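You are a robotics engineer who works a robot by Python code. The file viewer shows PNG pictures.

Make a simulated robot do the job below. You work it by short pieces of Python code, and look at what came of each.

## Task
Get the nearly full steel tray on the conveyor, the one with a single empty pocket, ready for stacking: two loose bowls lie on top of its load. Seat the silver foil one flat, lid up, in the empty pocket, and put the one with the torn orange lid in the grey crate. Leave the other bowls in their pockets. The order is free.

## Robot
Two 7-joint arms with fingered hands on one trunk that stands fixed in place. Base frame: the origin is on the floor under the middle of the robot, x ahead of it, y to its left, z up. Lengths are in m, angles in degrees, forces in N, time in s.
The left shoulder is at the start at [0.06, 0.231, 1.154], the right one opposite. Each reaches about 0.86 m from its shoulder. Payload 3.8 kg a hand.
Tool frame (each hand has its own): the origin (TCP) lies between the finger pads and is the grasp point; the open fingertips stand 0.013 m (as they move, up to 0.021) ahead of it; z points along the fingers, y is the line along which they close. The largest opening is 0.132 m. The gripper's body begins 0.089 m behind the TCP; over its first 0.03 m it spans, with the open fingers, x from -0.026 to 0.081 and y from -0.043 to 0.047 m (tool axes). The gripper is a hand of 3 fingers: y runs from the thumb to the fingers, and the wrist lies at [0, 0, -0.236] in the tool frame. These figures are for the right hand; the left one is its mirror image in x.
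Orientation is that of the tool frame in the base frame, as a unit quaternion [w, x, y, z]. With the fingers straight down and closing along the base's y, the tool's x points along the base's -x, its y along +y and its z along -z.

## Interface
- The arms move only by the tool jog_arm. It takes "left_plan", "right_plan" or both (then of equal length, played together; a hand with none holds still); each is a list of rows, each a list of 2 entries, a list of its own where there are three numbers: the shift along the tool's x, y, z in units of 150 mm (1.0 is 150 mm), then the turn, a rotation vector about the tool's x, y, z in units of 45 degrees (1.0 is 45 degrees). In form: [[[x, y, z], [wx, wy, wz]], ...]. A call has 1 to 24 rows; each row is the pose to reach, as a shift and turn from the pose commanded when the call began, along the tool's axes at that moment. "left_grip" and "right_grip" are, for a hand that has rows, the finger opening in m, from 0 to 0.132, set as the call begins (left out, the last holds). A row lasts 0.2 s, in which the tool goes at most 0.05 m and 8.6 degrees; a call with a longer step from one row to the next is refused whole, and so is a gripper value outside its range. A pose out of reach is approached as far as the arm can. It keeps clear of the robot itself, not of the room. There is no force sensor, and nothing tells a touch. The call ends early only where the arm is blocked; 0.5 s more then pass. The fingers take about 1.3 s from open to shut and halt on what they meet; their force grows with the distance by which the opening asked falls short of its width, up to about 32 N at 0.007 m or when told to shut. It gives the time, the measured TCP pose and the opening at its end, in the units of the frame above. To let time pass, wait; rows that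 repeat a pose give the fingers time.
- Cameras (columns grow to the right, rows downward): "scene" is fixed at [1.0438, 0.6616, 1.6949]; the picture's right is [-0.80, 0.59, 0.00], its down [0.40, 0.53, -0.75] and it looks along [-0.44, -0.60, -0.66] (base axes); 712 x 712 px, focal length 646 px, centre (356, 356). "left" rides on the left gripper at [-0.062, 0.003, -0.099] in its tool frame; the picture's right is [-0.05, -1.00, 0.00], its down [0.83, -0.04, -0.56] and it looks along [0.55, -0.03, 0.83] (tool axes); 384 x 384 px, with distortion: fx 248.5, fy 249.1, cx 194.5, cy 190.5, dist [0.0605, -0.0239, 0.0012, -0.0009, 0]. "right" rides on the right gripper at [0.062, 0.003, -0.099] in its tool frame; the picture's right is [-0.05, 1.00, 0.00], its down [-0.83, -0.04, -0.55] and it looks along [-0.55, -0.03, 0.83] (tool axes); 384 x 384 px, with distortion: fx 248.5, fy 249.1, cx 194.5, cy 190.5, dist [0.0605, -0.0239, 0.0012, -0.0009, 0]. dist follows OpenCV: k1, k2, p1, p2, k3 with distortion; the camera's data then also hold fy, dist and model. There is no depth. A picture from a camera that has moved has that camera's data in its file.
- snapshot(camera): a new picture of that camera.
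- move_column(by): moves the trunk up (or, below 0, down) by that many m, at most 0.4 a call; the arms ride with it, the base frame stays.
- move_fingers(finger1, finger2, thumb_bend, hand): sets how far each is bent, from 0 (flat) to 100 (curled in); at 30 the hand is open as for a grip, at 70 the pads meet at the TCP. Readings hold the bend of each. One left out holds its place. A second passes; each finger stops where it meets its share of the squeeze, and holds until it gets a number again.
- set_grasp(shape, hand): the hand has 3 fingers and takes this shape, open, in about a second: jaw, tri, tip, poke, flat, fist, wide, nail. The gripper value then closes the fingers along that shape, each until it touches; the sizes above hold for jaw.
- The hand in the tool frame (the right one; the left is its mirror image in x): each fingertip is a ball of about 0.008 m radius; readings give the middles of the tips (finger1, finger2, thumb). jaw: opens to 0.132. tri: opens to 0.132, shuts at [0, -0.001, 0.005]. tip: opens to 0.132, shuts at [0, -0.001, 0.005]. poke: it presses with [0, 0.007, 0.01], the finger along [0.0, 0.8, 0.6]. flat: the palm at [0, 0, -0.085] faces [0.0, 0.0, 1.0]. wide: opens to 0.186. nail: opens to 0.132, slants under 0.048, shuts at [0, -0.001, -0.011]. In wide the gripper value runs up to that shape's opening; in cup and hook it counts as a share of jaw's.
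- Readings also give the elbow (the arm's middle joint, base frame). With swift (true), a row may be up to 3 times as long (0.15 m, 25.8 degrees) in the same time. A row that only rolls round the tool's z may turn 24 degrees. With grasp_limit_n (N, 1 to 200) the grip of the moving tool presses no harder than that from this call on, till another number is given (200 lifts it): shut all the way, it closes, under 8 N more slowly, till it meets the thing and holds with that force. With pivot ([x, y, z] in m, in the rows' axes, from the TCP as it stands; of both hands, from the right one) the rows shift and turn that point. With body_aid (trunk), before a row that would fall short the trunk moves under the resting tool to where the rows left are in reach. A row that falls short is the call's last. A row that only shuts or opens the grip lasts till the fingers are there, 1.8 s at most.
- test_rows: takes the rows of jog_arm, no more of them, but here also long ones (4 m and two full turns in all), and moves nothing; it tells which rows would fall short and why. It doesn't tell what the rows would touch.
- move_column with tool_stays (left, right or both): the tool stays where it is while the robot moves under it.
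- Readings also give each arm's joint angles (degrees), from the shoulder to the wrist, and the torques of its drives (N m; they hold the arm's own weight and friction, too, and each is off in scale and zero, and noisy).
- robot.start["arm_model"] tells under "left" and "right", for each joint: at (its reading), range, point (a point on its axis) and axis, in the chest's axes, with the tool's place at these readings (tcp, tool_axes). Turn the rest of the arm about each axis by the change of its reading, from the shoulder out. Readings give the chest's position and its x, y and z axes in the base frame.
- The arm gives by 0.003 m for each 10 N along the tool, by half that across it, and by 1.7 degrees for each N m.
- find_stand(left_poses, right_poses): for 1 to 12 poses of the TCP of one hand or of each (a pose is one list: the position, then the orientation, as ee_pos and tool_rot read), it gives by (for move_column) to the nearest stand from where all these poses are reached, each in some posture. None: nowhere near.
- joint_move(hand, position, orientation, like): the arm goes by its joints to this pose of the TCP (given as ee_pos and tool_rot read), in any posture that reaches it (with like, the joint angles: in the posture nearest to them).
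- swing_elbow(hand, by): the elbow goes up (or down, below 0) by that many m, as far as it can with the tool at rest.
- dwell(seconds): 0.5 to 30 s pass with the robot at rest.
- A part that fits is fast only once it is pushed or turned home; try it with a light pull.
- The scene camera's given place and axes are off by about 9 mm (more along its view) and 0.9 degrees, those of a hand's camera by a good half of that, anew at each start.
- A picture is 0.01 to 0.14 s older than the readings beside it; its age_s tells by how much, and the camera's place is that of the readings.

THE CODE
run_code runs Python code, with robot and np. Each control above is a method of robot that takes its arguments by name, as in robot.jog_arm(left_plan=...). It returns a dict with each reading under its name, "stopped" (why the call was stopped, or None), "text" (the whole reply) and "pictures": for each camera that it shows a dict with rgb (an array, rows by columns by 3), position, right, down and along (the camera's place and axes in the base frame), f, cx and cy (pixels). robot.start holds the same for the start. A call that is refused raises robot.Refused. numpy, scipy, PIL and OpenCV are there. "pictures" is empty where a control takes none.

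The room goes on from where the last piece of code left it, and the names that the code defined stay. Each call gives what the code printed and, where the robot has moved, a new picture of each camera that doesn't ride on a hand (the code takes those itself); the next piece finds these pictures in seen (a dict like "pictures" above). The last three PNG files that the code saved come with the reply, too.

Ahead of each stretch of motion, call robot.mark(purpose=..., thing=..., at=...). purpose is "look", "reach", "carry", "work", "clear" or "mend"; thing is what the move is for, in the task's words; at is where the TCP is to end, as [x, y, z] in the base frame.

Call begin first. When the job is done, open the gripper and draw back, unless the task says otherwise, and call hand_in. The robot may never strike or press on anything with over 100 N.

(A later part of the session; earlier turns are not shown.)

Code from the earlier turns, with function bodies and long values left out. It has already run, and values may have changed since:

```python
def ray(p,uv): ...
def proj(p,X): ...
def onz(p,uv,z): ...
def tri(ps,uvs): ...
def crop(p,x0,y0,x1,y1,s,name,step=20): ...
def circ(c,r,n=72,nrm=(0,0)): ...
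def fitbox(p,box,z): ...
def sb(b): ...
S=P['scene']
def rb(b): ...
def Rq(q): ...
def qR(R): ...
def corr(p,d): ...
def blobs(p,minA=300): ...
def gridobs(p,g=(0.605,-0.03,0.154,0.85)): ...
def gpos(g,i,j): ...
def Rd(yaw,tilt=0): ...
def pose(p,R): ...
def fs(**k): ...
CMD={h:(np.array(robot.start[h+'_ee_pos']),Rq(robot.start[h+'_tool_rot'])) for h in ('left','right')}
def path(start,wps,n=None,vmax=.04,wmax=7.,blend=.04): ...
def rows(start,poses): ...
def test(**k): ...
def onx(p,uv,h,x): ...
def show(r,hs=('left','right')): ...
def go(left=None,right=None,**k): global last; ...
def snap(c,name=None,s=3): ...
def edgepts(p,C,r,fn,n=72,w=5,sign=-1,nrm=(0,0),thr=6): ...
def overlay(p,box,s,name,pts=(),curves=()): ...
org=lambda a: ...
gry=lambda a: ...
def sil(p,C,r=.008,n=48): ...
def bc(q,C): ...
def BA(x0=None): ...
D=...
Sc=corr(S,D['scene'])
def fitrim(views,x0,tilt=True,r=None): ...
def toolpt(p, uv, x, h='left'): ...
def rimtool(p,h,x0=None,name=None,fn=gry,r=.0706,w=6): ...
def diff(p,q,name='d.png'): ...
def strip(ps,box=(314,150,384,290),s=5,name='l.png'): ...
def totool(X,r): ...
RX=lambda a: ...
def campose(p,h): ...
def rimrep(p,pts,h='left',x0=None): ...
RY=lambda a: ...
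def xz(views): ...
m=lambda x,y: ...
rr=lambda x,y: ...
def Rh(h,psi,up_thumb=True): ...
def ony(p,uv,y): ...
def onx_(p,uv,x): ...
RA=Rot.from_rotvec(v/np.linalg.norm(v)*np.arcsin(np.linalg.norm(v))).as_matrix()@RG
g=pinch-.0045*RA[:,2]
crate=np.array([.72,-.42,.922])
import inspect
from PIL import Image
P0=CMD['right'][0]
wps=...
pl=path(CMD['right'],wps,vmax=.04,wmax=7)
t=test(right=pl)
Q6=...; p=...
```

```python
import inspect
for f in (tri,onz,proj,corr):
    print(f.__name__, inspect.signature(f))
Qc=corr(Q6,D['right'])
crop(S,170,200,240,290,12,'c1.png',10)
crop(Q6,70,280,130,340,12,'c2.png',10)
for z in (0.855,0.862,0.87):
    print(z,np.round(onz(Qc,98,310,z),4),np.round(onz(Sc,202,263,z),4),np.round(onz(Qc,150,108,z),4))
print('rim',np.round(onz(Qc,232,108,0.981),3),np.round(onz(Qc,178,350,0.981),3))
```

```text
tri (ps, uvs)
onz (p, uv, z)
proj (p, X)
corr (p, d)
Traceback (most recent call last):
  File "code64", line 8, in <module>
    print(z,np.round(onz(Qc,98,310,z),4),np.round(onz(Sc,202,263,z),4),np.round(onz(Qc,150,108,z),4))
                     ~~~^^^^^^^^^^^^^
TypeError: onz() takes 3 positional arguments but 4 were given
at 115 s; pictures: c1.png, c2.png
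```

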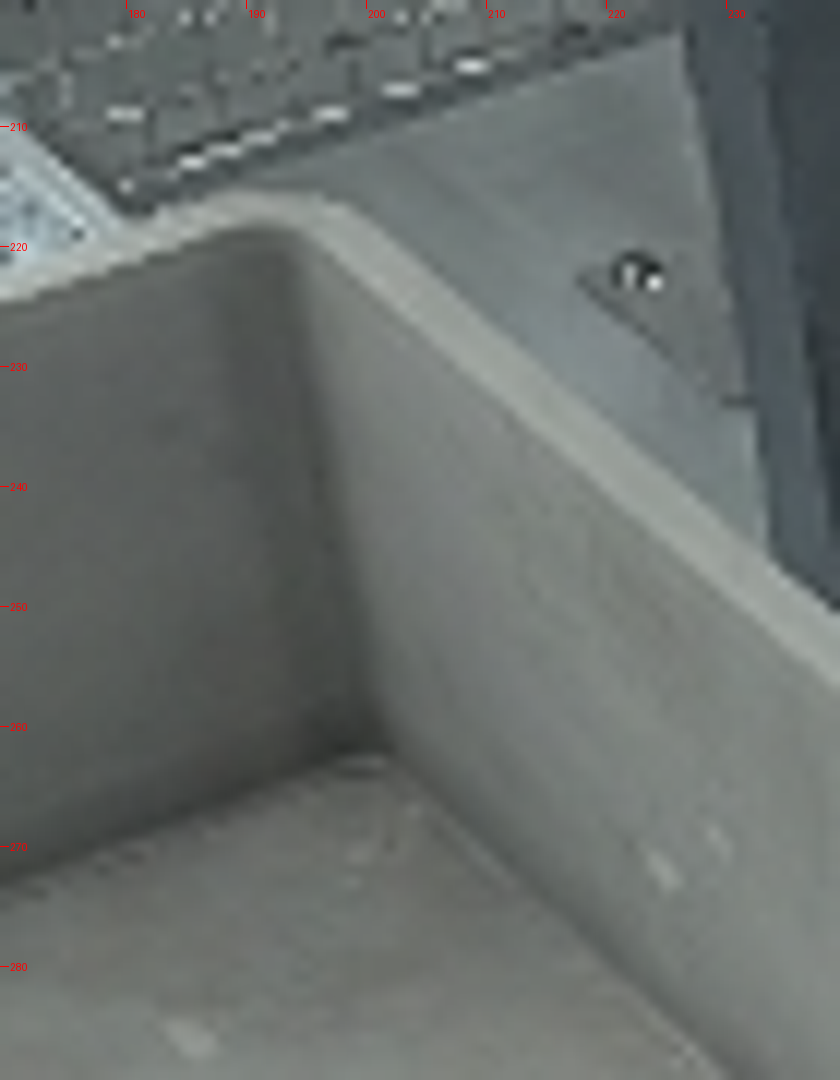

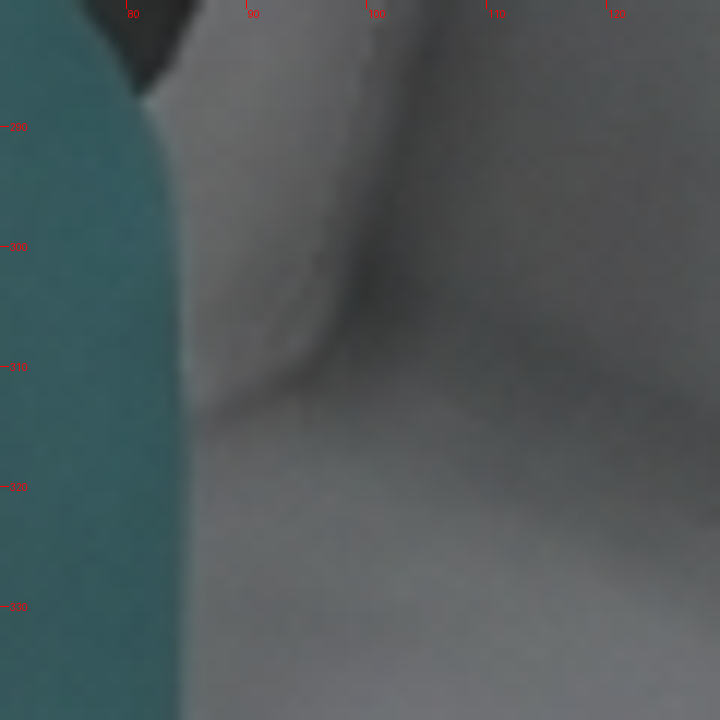

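```python
print(tri([Qc,Sc],[(96.3,309),(200,262)]))
for z in (0.855,0.862,0.87):
    print(z,np.round(onz(Qc,(96.3,309),z),4),np.round(onz(Sc,(200,262),z),4),np.round(onz(Qc,(150,108),z),4))
# floor edge lines
for uv in [(225,285),(170,272.5)]:
    print('scene edge',[np.round(onz(Sc,uv,z),4) for z in (0.855,0.862,0.87)])
for uv in [(87,314),(103,282),(135,165)]:
    print('hand edge',[np.round(onz(Qc,uv,z),4) for z in (0.855,0.862,0.87)])
print('rim',np.round(onz(Qc,(232,108),0.981),3),np.round(onz(Qc,(178,350),0.981),3))
# bowl model overlay
from PIL import ImageDraw
Pt,Rt=CMD['right']; Pt=np.array([0.7206,-0.3883,1.0186])
def bowlpts(P,R,cx=-0.018,cz=0.029,yb=-0.0105,droop=3):
    a=np.radians(droop); t=np.linspace(0,2*np.pi,73)
    e1=np.array([1,0,0.]); e2=np.array([0,-np.sin(a),np.cos(a)]); n=np.array([0,np.cos(a),np.sin(a)])
    c=np.array([0,yb,0.004])+cx*e1+(cz-0.004)*e2
    base=c+0.052*(np.outer(np.cos(t),e1)+np.outer(np.sin(t),e2))
    rim=c+0.026*n+0.070*(np.outer(np.cos(t),e1)+np.outer(np.sin(t),e2))
    return P+base@R.T,P+rim@R.T
b,rm=bowlpts(Pt,Rt)
def draw(pic,cam,sets,box,sc,name):
    im=Image.fromarray(pic['rgb']).crop(box).resize(((box[2]-box[0])*sc,(box[3]-box[1])*sc),Image.LANCZOS); d=ImageDraw.Draw(im)
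    for X,col in sets:
        for x in X:
            u=np.ravel(proj(cam,x)); u=((u[0]+.5-box[0])*sc,(u[1]+.5-box[1])*sc); d.ellipse([u[0]-2,u[1]-2,u[0]+2,u[1]+2],fill=col)
    im.save(name)
draw(Q6,Qc,[(b,'red'),(rm,'yellow')],(100,30,300,340),4,'c1.png')
draw(p,Sc,[(b,'red'),(rm,'yellow')],(100,210,220,300),9,'c2.png')
```

```text
(array([ 0.56964735, -0.54867243,  0.8693442 ]), [np.float64(0.00041266924377505066), np.float64(0.00041266924377494164)])
0.855 [[ 0.5592 -0.5693  0.855 ]] [[ 0.5616 -0.5692  0.855 ]] [[ 0.8383 -0.567   0.855 ]]
0.862 [[ 0.5641 -0.5596  0.862 ]] [[ 0.5657 -0.5588  0.862 ]] [[ 0.8338 -0.5573  0.862 ]]
0.87 [[ 0.5697 -0.5484  0.87  ]] [[ 0.5704 -0.547   0.87  ]] [[ 0.8287 -0.5462  0.87  ]]
scene edge [array([[ 0.5611, -0.4511,  0.855 ]]), array([[ 0.5652, -0.4418,  0.862 ]]), array([[ 0.5698, -0.4311,  0.87  ]])]
scene edge [array([[ 0.6359, -0.5728,  0.855 ]]), array([[ 0.6393, -0.5624,  0.862 ]]), array([[ 0.6433, -0.5505,  0.87  ]])]
hand edge [array([[ 0.5573, -0.5537,  0.855 ]]), array([[ 0.5623, -0.5445,  0.862 ]]), array([[ 0.568, -0.534,  0.87 ]])]
hand edge [array([[ 0.5938, -0.5675,  0.855 ]]), array([[ 0.5976, -0.5578,  0.862 ]]), array([[ 0.6019, -0.5467,  0.87  ]])]
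hand edge [array([[ 0.7542, -0.5671,  0.855 ]]), array([[ 0.7526, -0.5574,  0.862 ]]), array([[ 0.7507, -0.5464,  0.87  ]])]
rim [[ 0.835 -0.542  0.981]] [[ 0.565 -0.551  0.981]]
at 115 s; pictures: c1.png, c2.png
```

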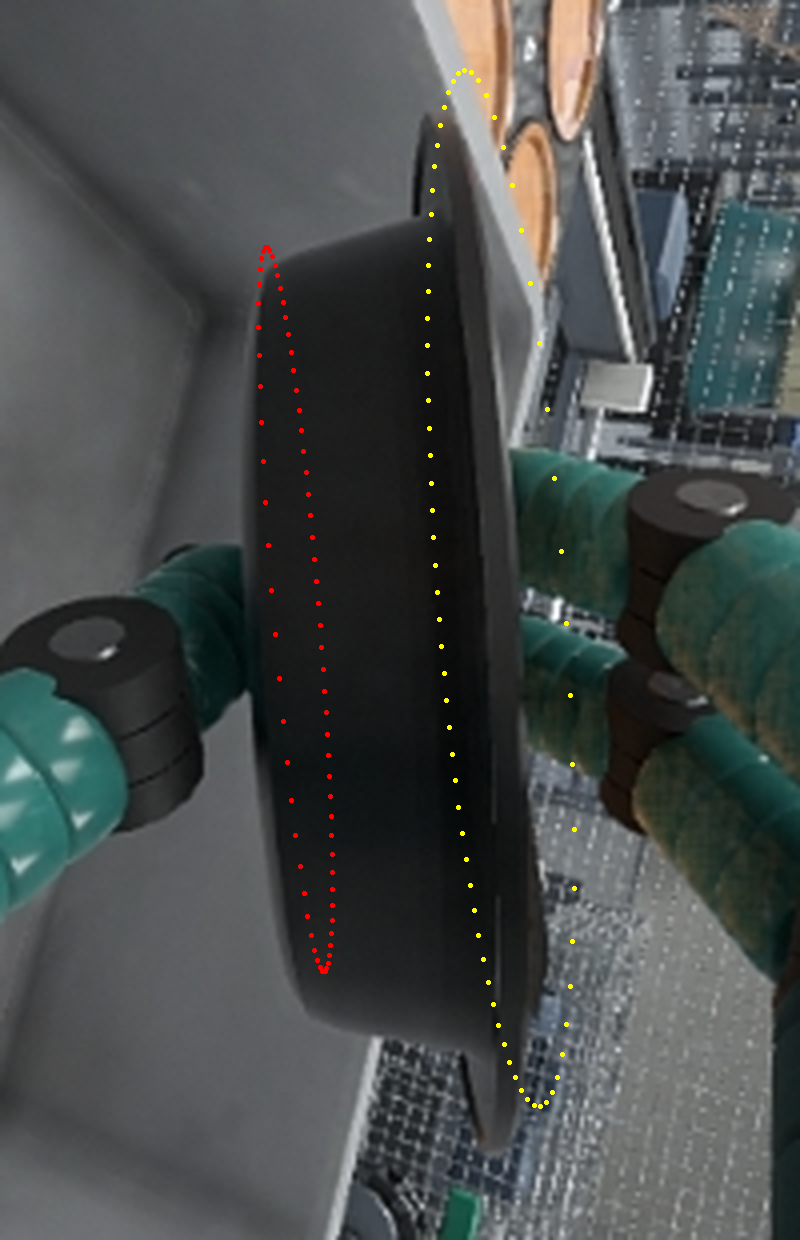

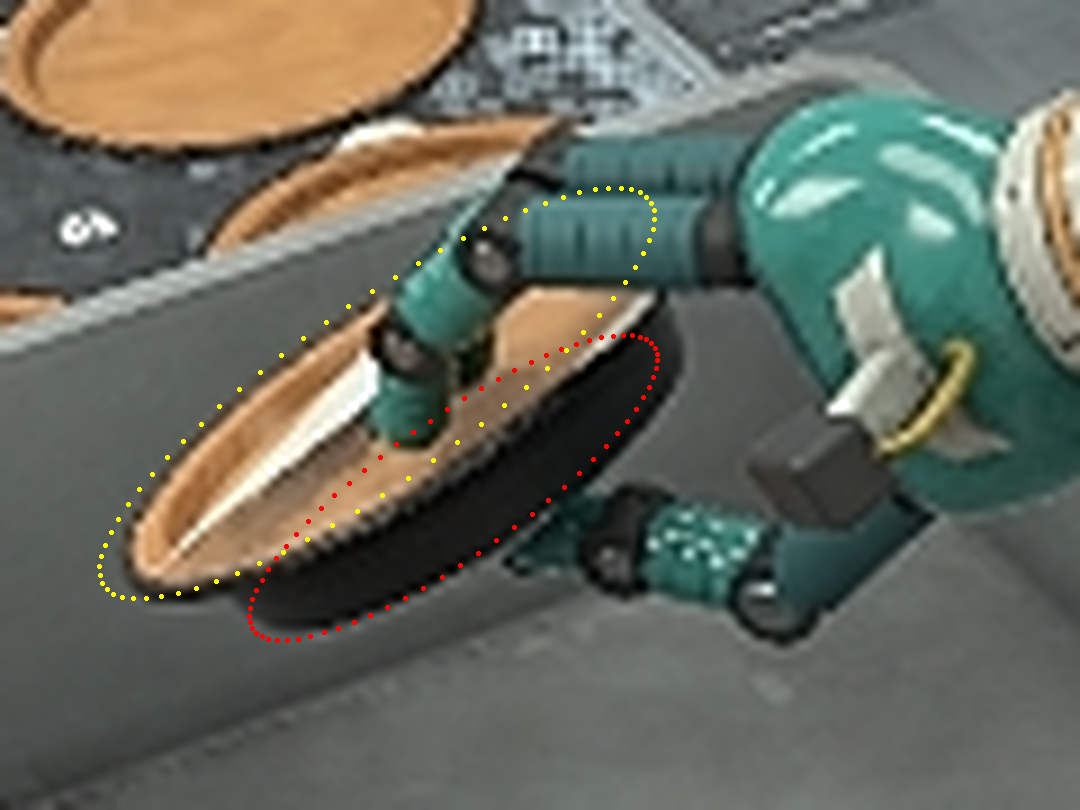

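```python
PL=np.array([0.735,-0.41,0.923]); RP=Rh(-50,32,False)
b,rm=bowlpts(PL,RP,cx=-0.02,cz=0.022,yb=-0.0135); print('lowest',b[:,2].min(),rm[:,2].min(),'ext',rm.min(0),rm.max(0))
pl=path(CMD['right'],[(PL+[-0.003,0.004,0.022],Rh(-50,31,False))],vmax=.03,wmax=5)
pl+= [(PL+[-0.001,0.002,0.010],Rh(-50,31.7,False)),(PL+[0,0,0.003],RP),(PL,RP)]
t=test(right=pl); print(len(pl),t)
hd=np.array([np.cos(np.radians(-50)),np.sin(np.radians(-50)),0])
# test the later withdrawal too
T0=PL+RP@np.array([0,-0.044,0.010])
RB=Rh(-50,60,False); PB=T0-0.055*hd-RB@np.array([0,-0.059,0.009]); print(T0,PB)
print(test(right=pl+[(PB,RB),(PB+[-0.03,0.03,0.17],Rh(-45,50,False))]))
if t.startswith('every'):
    robot.mark(purpose='carry',thing='bowl with the torn orange lid',at=PL.tolist())
    r=go(right=pl)
    Q7=snap('right','r.png')
    p=snap('scene','s.png')
    crop(p,50,180,330,410,5,'c.png',20)
```

```text
lowest 0.8692813231003823 0.8802549003975773 ext [ 0.67125847 -0.50556961  0.8802549 ] [ 0.80139102 -0.37981688  0.9605556 ]
8 every row is in reach
right fingertips at the last pose, as now bent (base frame): [[0.753, -0.412, 0.936], [0.735, -0.427, 0.936], [0.731, -0.404, 0.905]]
[ 0.72546362 -0.39863499  0.88038669] [ 0.72006132 -0.39219677  0.91768092]
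every row is in reach
right fingertips at the last pose, as now bent (base frame): [[0.711, -0.365, 1.095], [0.694, -0.382, 1.095], [0.682, -0.353, 1.072]]
t 117.3 stopped None chest [0.024, -0.0002, 1.1266]
right [0.7358, -0.4098, 0.9228] cmd [ 0.735 -0.41   0.923] rot err [0.1 0.  0. ] w 0.0206 jaw [64.0, 64.0, 65.0] 
  tips [[0.0114, 0.0194, 0.005], [-0.0122, 0.0204, 0.0047], [0.0002, -0.0181, 0.0035]] 
  q [95.5, 55.4, -81.3, 69.2, 33.6, -78.2, 98.4] elbow [0.3519, -0.3966, 1.1167] 
  tq [18.74, 7.33, 6.06, -1.23, -1.28, -0.33, 0.08]
at 117 s; pictures: scene, r.png, c.png
```

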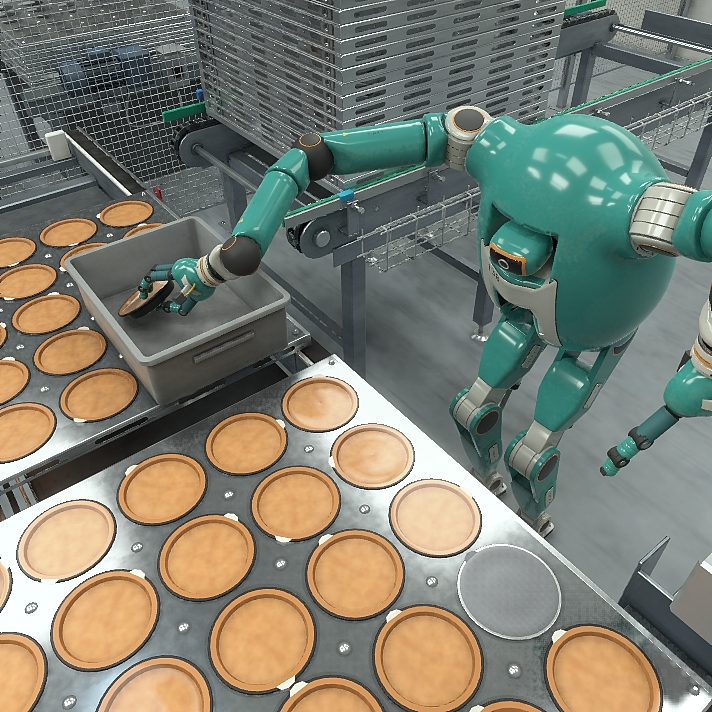

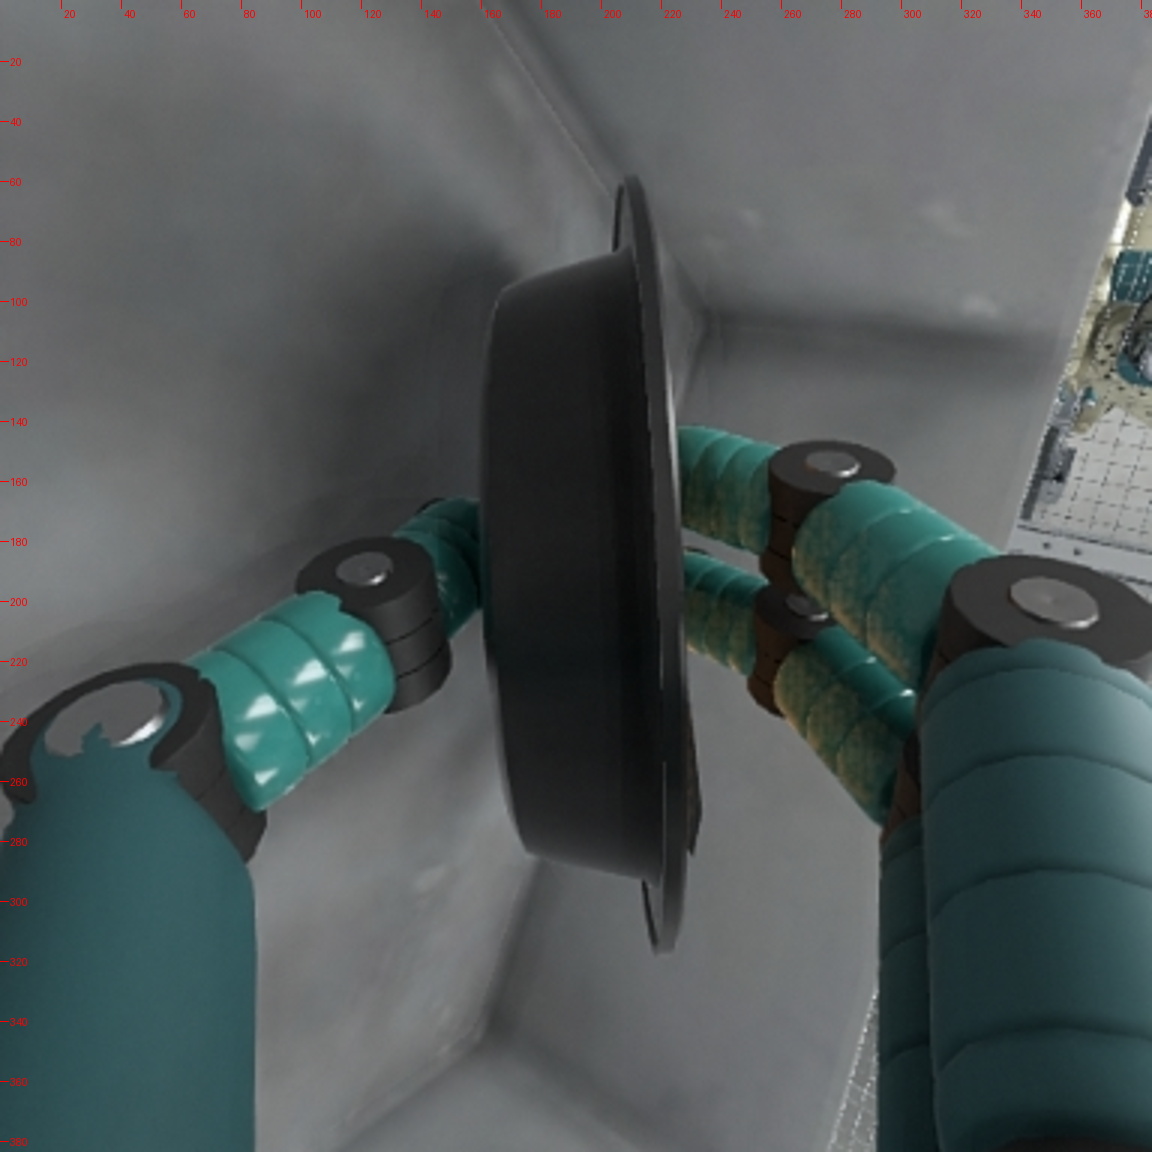

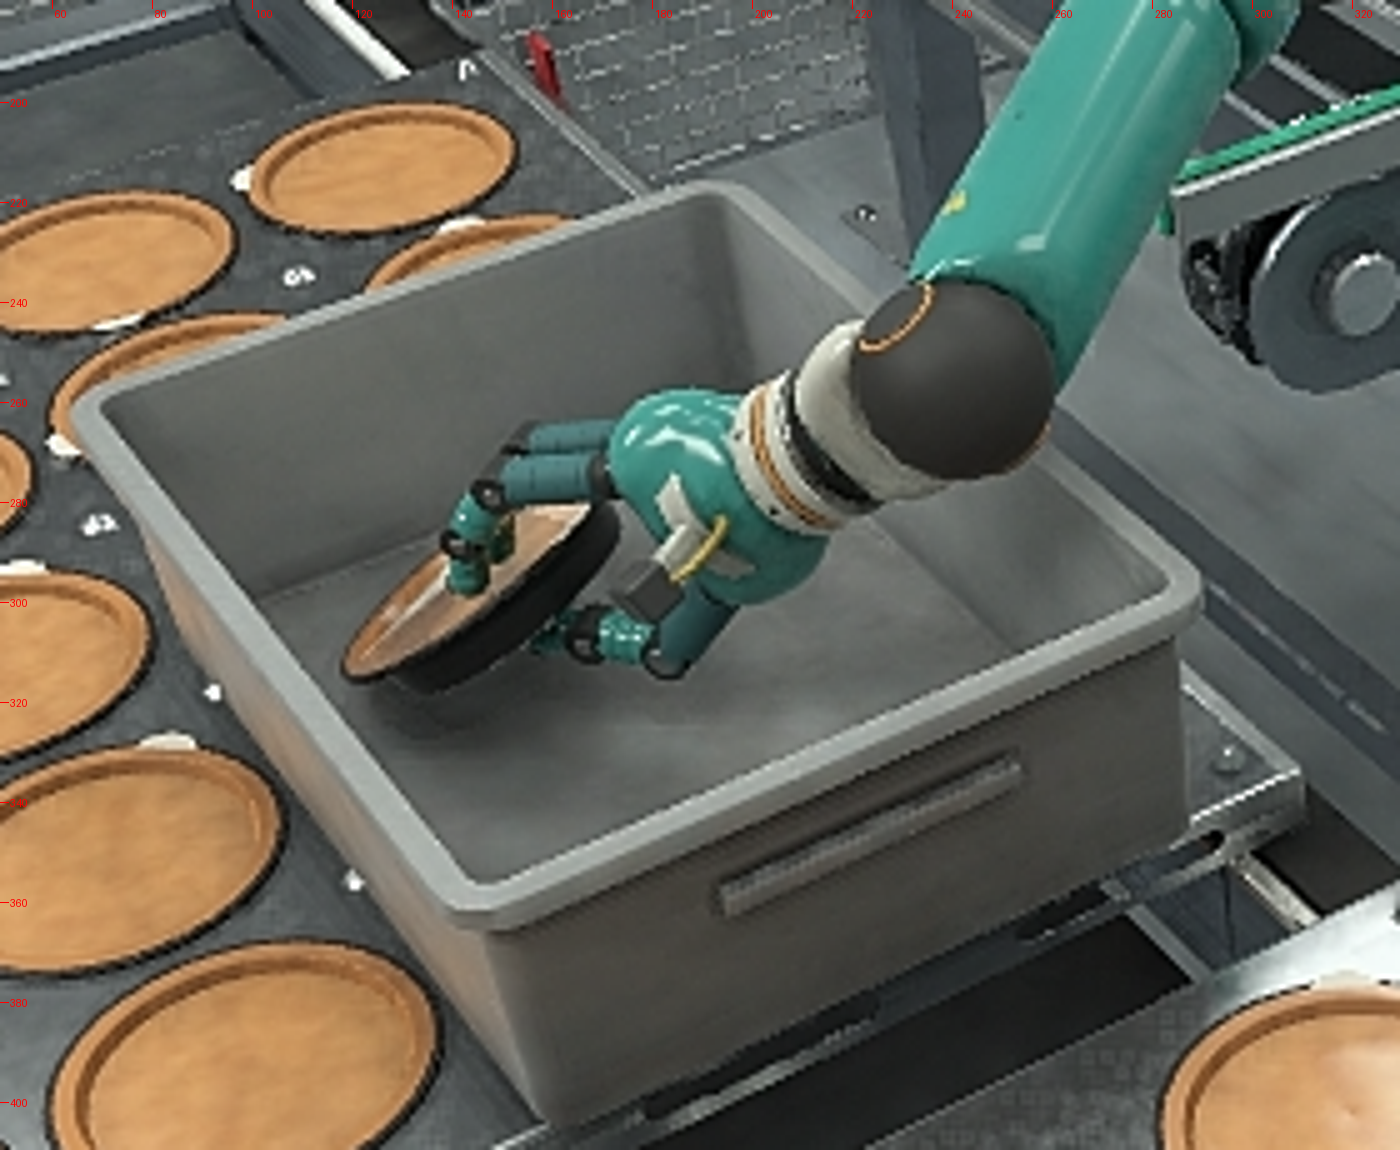

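```python
Q7c=corr(Q7,D['right'])
print(tri([Qc,Q7c],[(150,108),(234,106)]))
print(tri([Qc,Q7c],[(96.3,309),(161,342)]))
print(tri([Qc,Q7c,Sc],[(96.3,309),(161,342),(200,262)]))
for z in (0.862,0.866,0.87,0.874):
    print(z,[np.round(onz(c,uv,z)[0],4) for c,uv in ((Qc,(135,165)),(Qc,(103,282)),(Q7c,(172,305)),(Q7c,(228,125)))])
```

```text
(array([ 0.83207831, -0.55133709,  0.8662134 ]), [np.float64(0.0009185599745425982), np.float64(0.0009185599745428457)])
(array([ 0.56619791, -0.55724706,  0.864414  ]), [np.float64(0.0009145129363529972), np.float64(0.0009145129363529548)])
(array([ 0.56705698, -0.55563289,  0.86497041]), [np.float64(0.0008665369246879857), np.float64(0.0011100681635973296), np.float64(0.0006634713131454085)])
0.862 [array([ 0.7526, -0.5574,  0.862 ]), array([ 0.5976, -0.5578,  0.862 ]), array([ 0.6048, -0.5624,  0.862 ]), array([ 0.8147, -0.5605,  0.862 ])]
0.866 [array([ 0.7516, -0.5519,  0.866 ]), array([ 0.5997, -0.5522,  0.866 ]), array([ 0.609 , -0.5536,  0.866 ]), array([ 0.8118, -0.5518,  0.866 ])]
0.87 [array([ 0.7507, -0.5464,  0.87  ]), array([ 0.6019, -0.5467,  0.87  ]), array([ 0.6133, -0.5449,  0.87  ]), array([ 0.8089, -0.5432,  0.87  ])]
0.874 [array([ 0.7498, -0.5408,  0.874 ]), array([ 0.604 , -0.5412,  0.874 ]), array([ 0.6175, -0.5361,  0.874 ]), array([ 0.806 , -0.5345,  0.874 ])]
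at 117 s; pictures: none, as the robot has not moved
```

```python
robot.mark(purpose='clear',thing='bowl with the torn orange lid',at=PL.tolist())
r=go(right=[(PL,RP)],right_grip=0.07)
Q8=snap('right','r.png')
p=snap('scene','s.png')
crop(p,50,180,330,410,5,'c.png',20)
```

```text
t 119.0 stopped None chest [0.0239, -0.0001, 1.1266]
right [0.7359, -0.4097, 0.9225] cmd [ 0.735 -0.41   0.923] rot err [-0.2  0.  -0.1] w 0.074 jaw [49.0, 49.0, 47.0] 
  tips [[0.0117, 0.0418, 0.0043], [-0.012, 0.0435, 0.0048], [0.0006, -0.0524, 0.0024]] 
  q [95.4, 55.3, -81.3, 69.1, 33.5, -78.2, 98.5] elbow [0.3519, -0.3966, 1.1167] 
  tq [18.2, 7.01, 5.49, -1.94, -0.93, -0.4, 0.01]
at 120 s; pictures: scene, r.png, c.png
```

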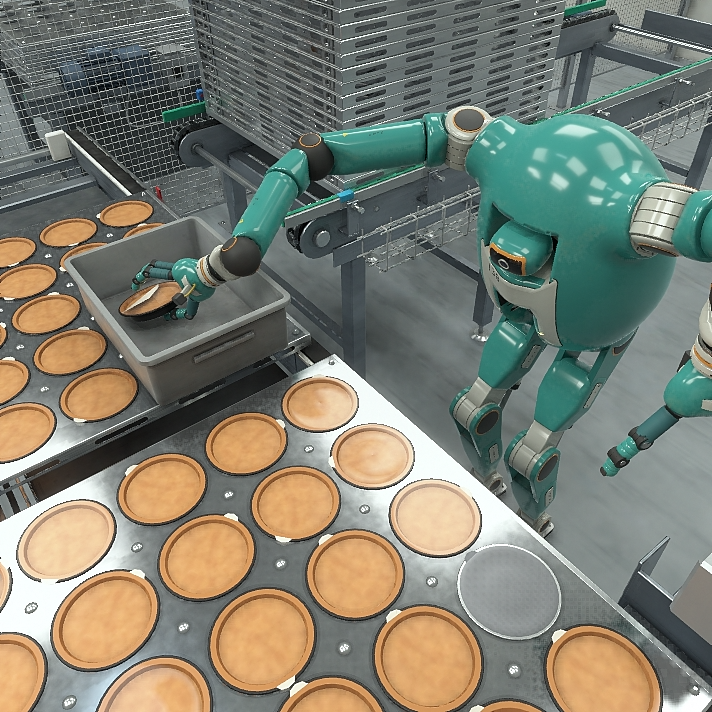

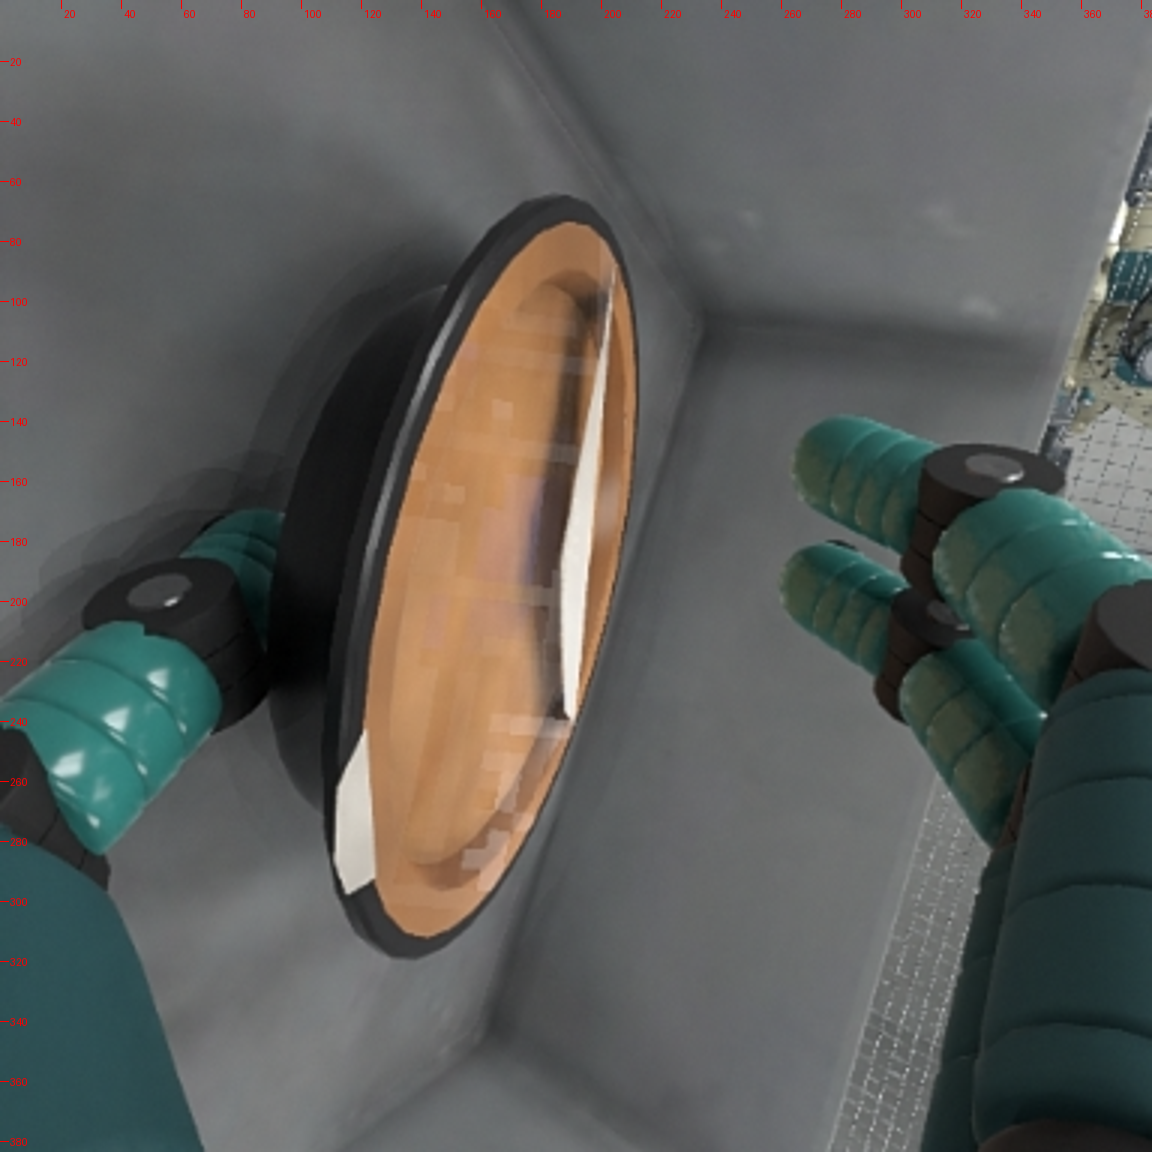

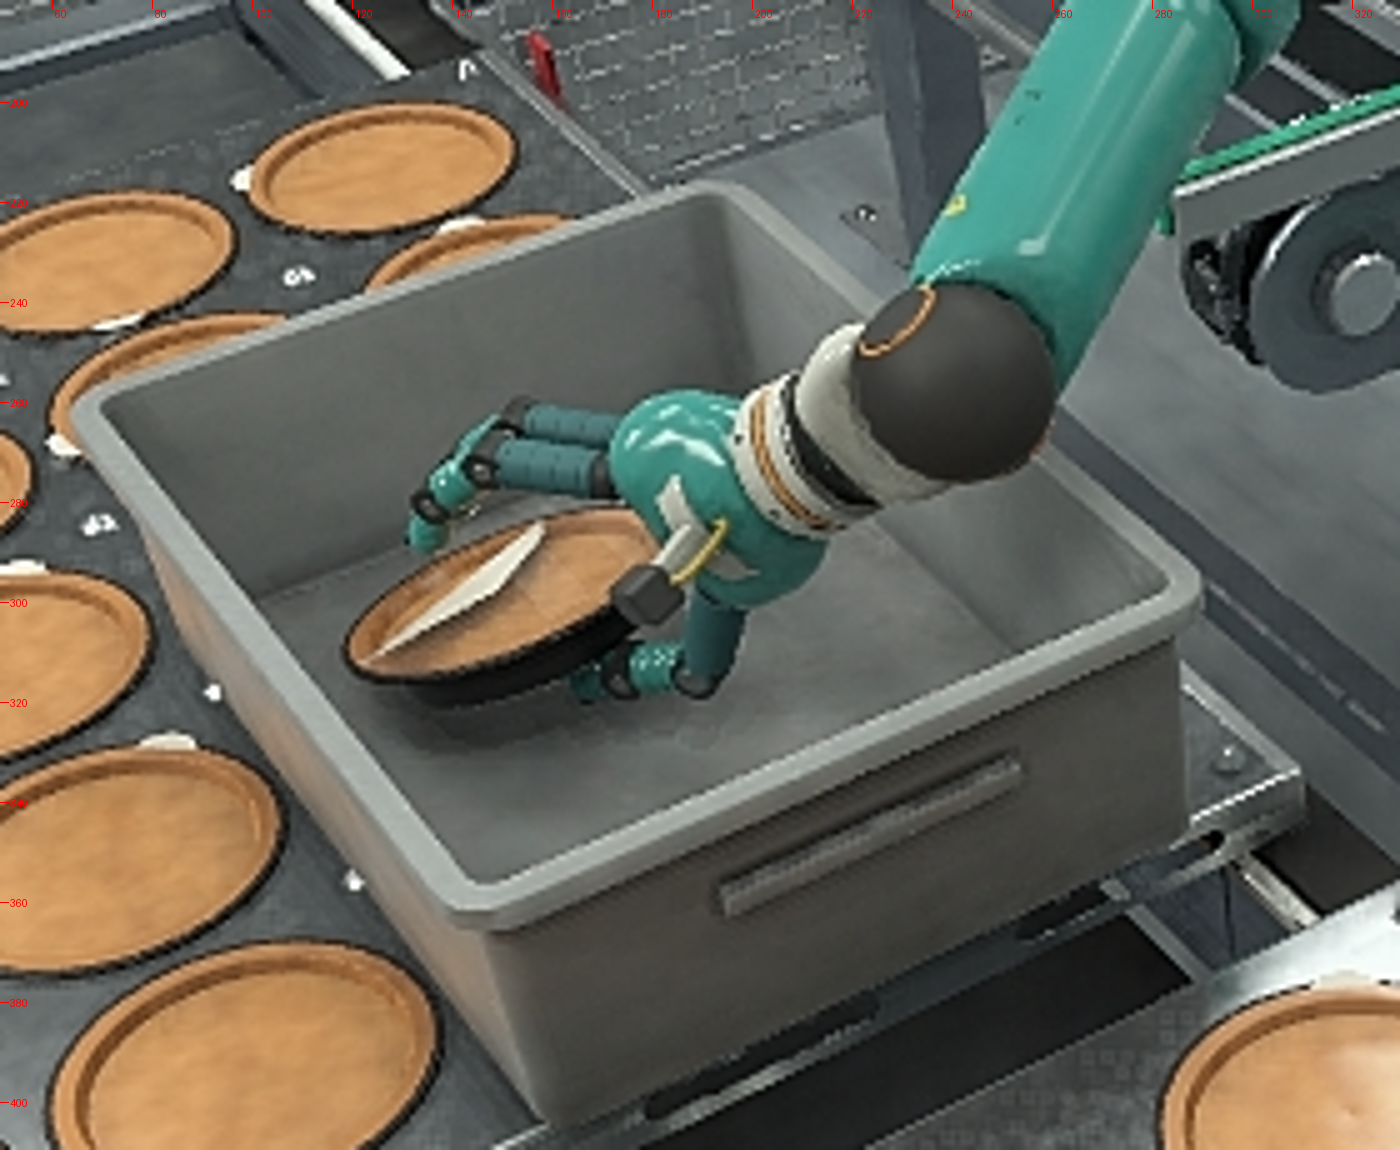

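```python
tt=np.array([0,-0.051,0.003])
T0=PL+RP@tt; print(T0)
pl=[]
for ps,bk,dz in ((36,0.009,0.0005),(42,0.023,0.001),(48,0.039,0.0015),(53,0.055,0.002),(56,0.068,0.002)):
    R=Rh(-50,ps,False); P=T0-bk*hd+[0,0,dz]-R@tt; pl.append((P,R)); print(np.round(P,4),np.round(P-0.236*R[:,2],3),np.round(P+R@np.array([0,.043,.005]),3))
t=test(right=pl); print(t)
if t.startswith('every'):
    robot.mark(purpose='clear',thing='bowl with the torn orange lid',at=pl[-1][0].tolist())
    r=go(right=pl)
    Q9=snap('right','r.png')
    p=snap('scene','s.png')
    crop(p,50,180,330,410,5,'c.png',20)
```

```text
[ 0.71926344 -0.3912459   0.87815979]
[ 0.7312 -0.4055  0.9217] [ 0.608 -0.259  1.06 ] [ 0.75  -0.428  0.954]
[ 0.725  -0.3981  0.9191] [ 0.612 -0.264  1.077] [ 0.746 -0.423  0.948]
[ 0.7173 -0.3889  0.916 ] [ 0.616 -0.268  1.091] [ 0.74  -0.416  0.941]
[ 0.7089 -0.3789  0.9132] [ 0.618 -0.27   1.102] [ 0.733 -0.408  0.935]
[ 0.7017 -0.3703  0.9112] [ 0.617 -0.269  1.107] [ 0.726 -0.4    0.931]
every row is in reach
right fingertips at the last pose, as now bent (base frame): [[0.735, -0.39, 0.93], [0.717, -0.406, 0.93], [0.68, -0.343, 0.883]]
t 120.9 stopped None chest [0.0238, -0.0001, 1.1267]
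right [0.7018, -0.3688, 0.9112] cmd [ 0.7017 -0.3703  0.9112] rot err [0.2 0.4 0. ] w 0.0695 jaw [49.0, 49.0, 49.0] 
  tips [[0.0117, 0.0418, 0.0043], [-0.012, 0.0435, 0.0048], [0.0, -0.0443, 0.0038]] 
  q [96.1, 56.7, -71.7, 67.5, 56.7, -82.1, 85.3] elbow [0.3484, -0.4005, 1.1275] 
  tq [18.03, 6.34, 5.63, -1.23, -0.32, -0.16, -0.09]
at 121 s; pictures: scene, r.png, c.png
```

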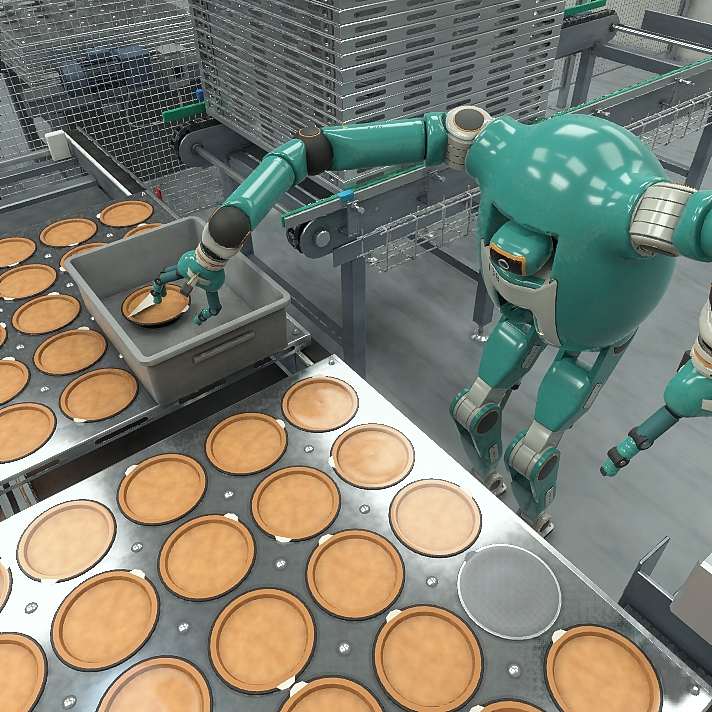

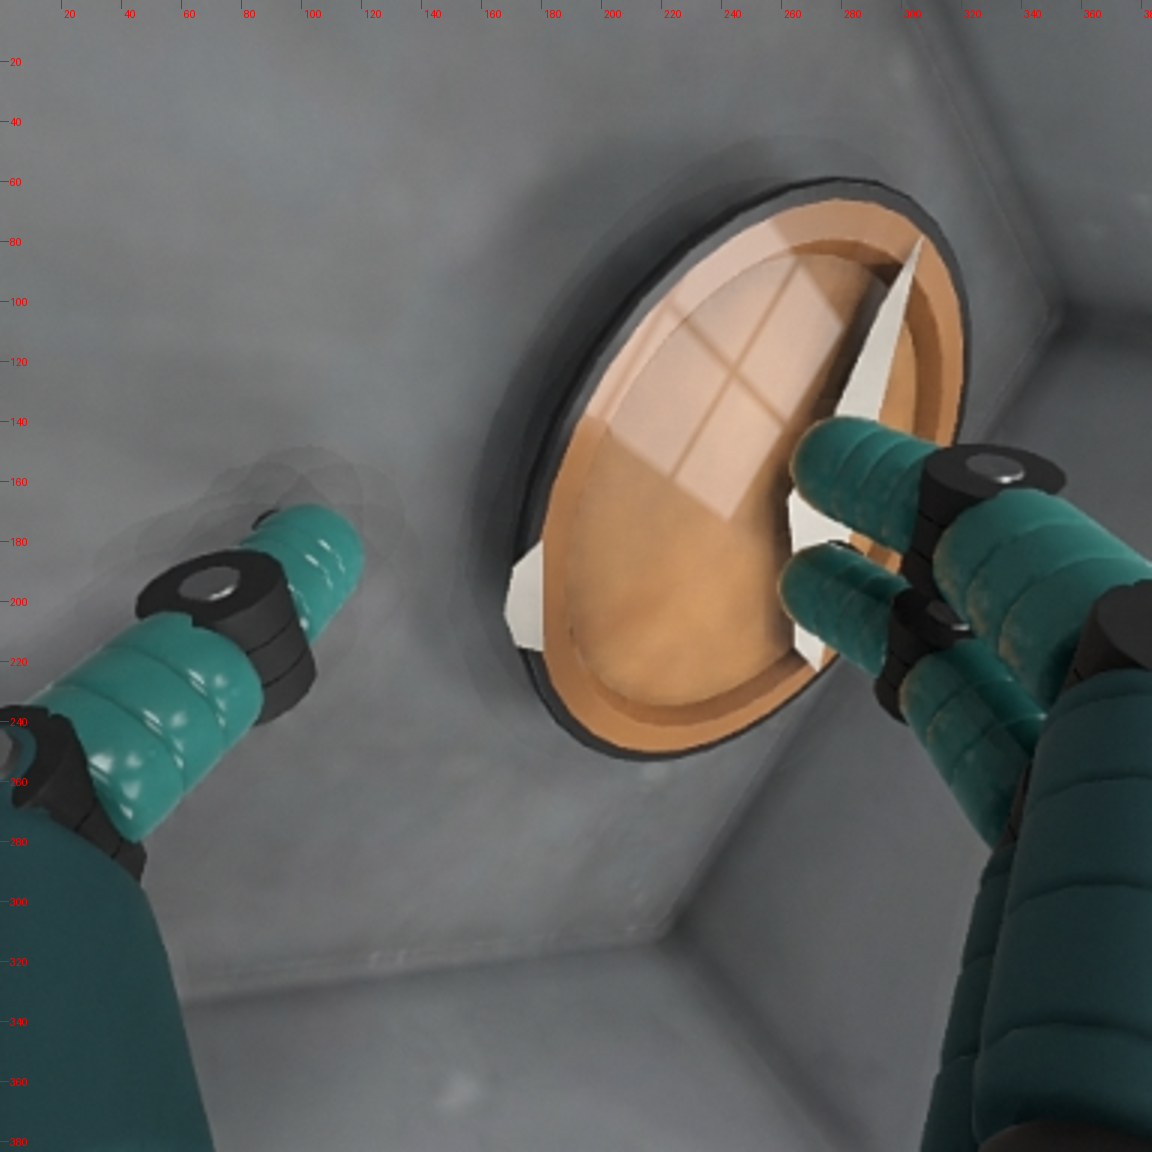

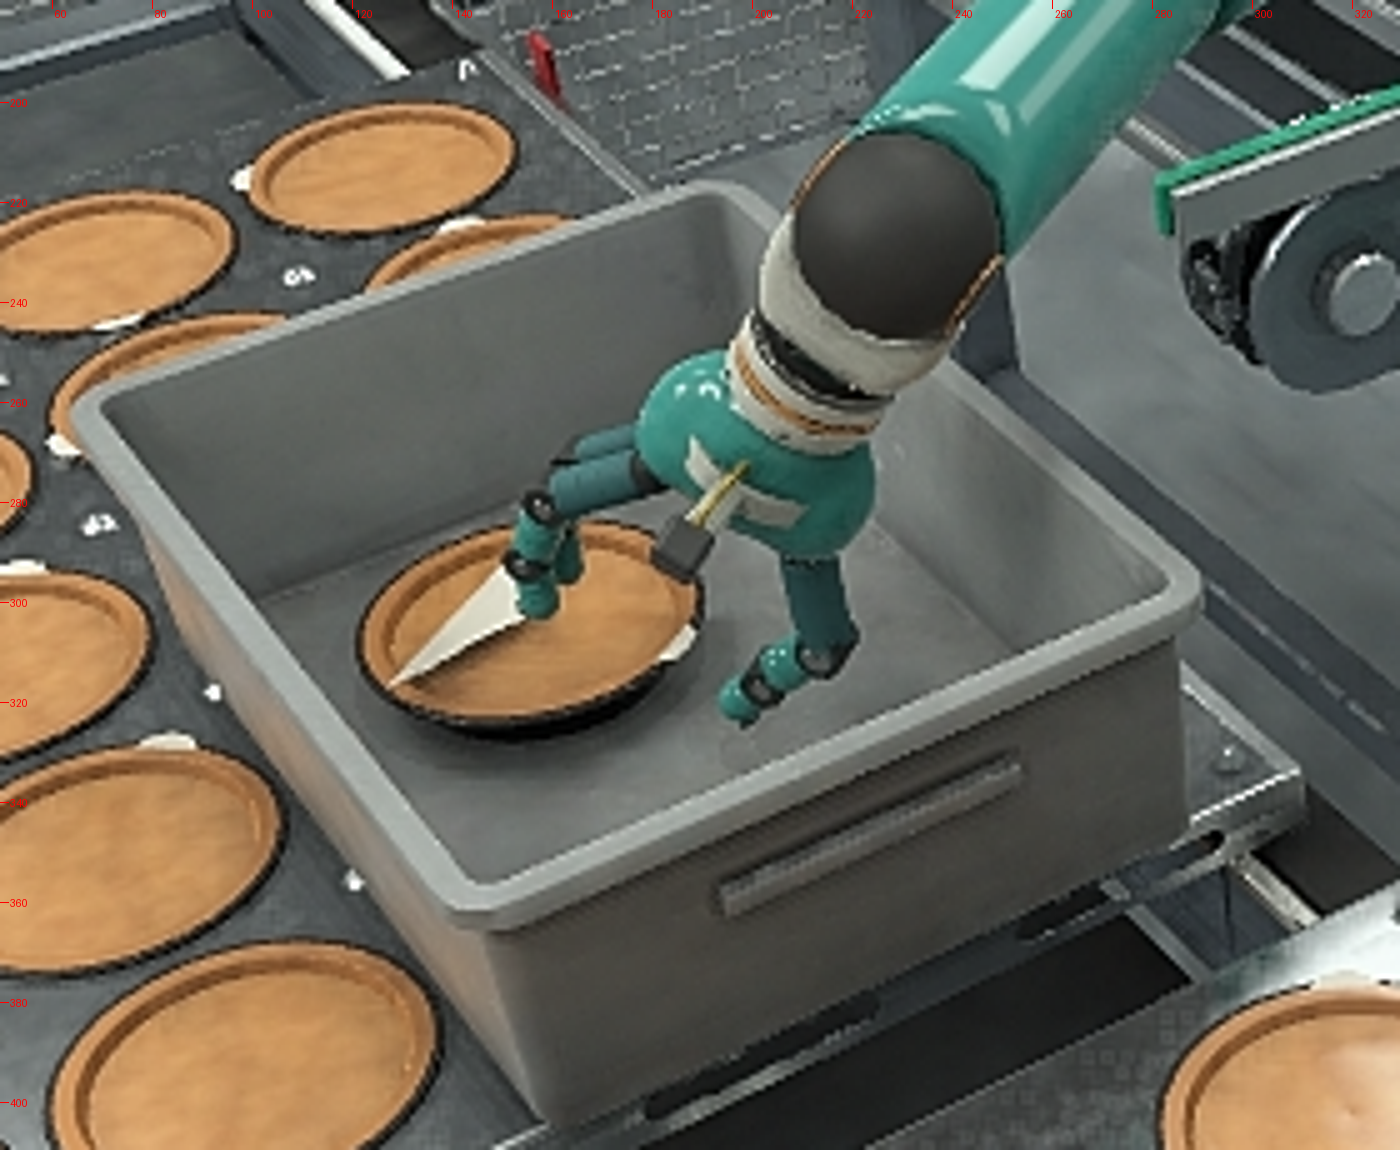

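```python
P0,R0=CMD['right']
E=np.array([0.62,-0.29,1.14])
pl=path(CMD['right'],[(P0+[-0.003,0.004,0.11],Rh(-48,53,False)),(E,Rh(-38,45,False))],vmax=.04,wmax=7)
t=test(right=pl); print(len(pl),t)
if t.startswith('every'):
    robot.mark(purpose='clear',thing='bowl with the torn orange lid',at=E.tolist())
    r=go(right=pl,right_grip=0.12)
    p=snap('scene','s.png')
    Q10=snap('right','r.png')
    diff(S,p,'d.png')
    crop(p,380,470,712,712,4,'c.png',20)
```

```text
9 every row is in reach
right fingertips at the last pose, as now bent (base frame): [[0.654, -0.3, 1.166], [0.639, -0.32, 1.166], [0.598, -0.272, 1.106]]
t 123.0 stopped None chest [0.0253, 0.0008, 1.1257]
right [0.619, -0.2899, 1.1377] cmd [ 0.62 -0.29  1.14] rot err [-0.1 -0.1  0.2] w 0.1209 jaw [33.0, 33.0, 34.0] 
  tips [[0.0115, 0.0676, 0.0049], [-0.0119, 0.0677, 0.0041], [-0.0006, -0.0694, 0.0043]] 
  q [116.2, 67.2, -67.7, 98.0, 61.4, -104.4, 86.7] elbow [0.3179, -0.423, 1.2331] 
  tq [14.6, 3.81, 5.96, -2.34, -0.5, -0.14, 0.0]
at 123 s; pictures: scene, r.png, d.png, c.png
```

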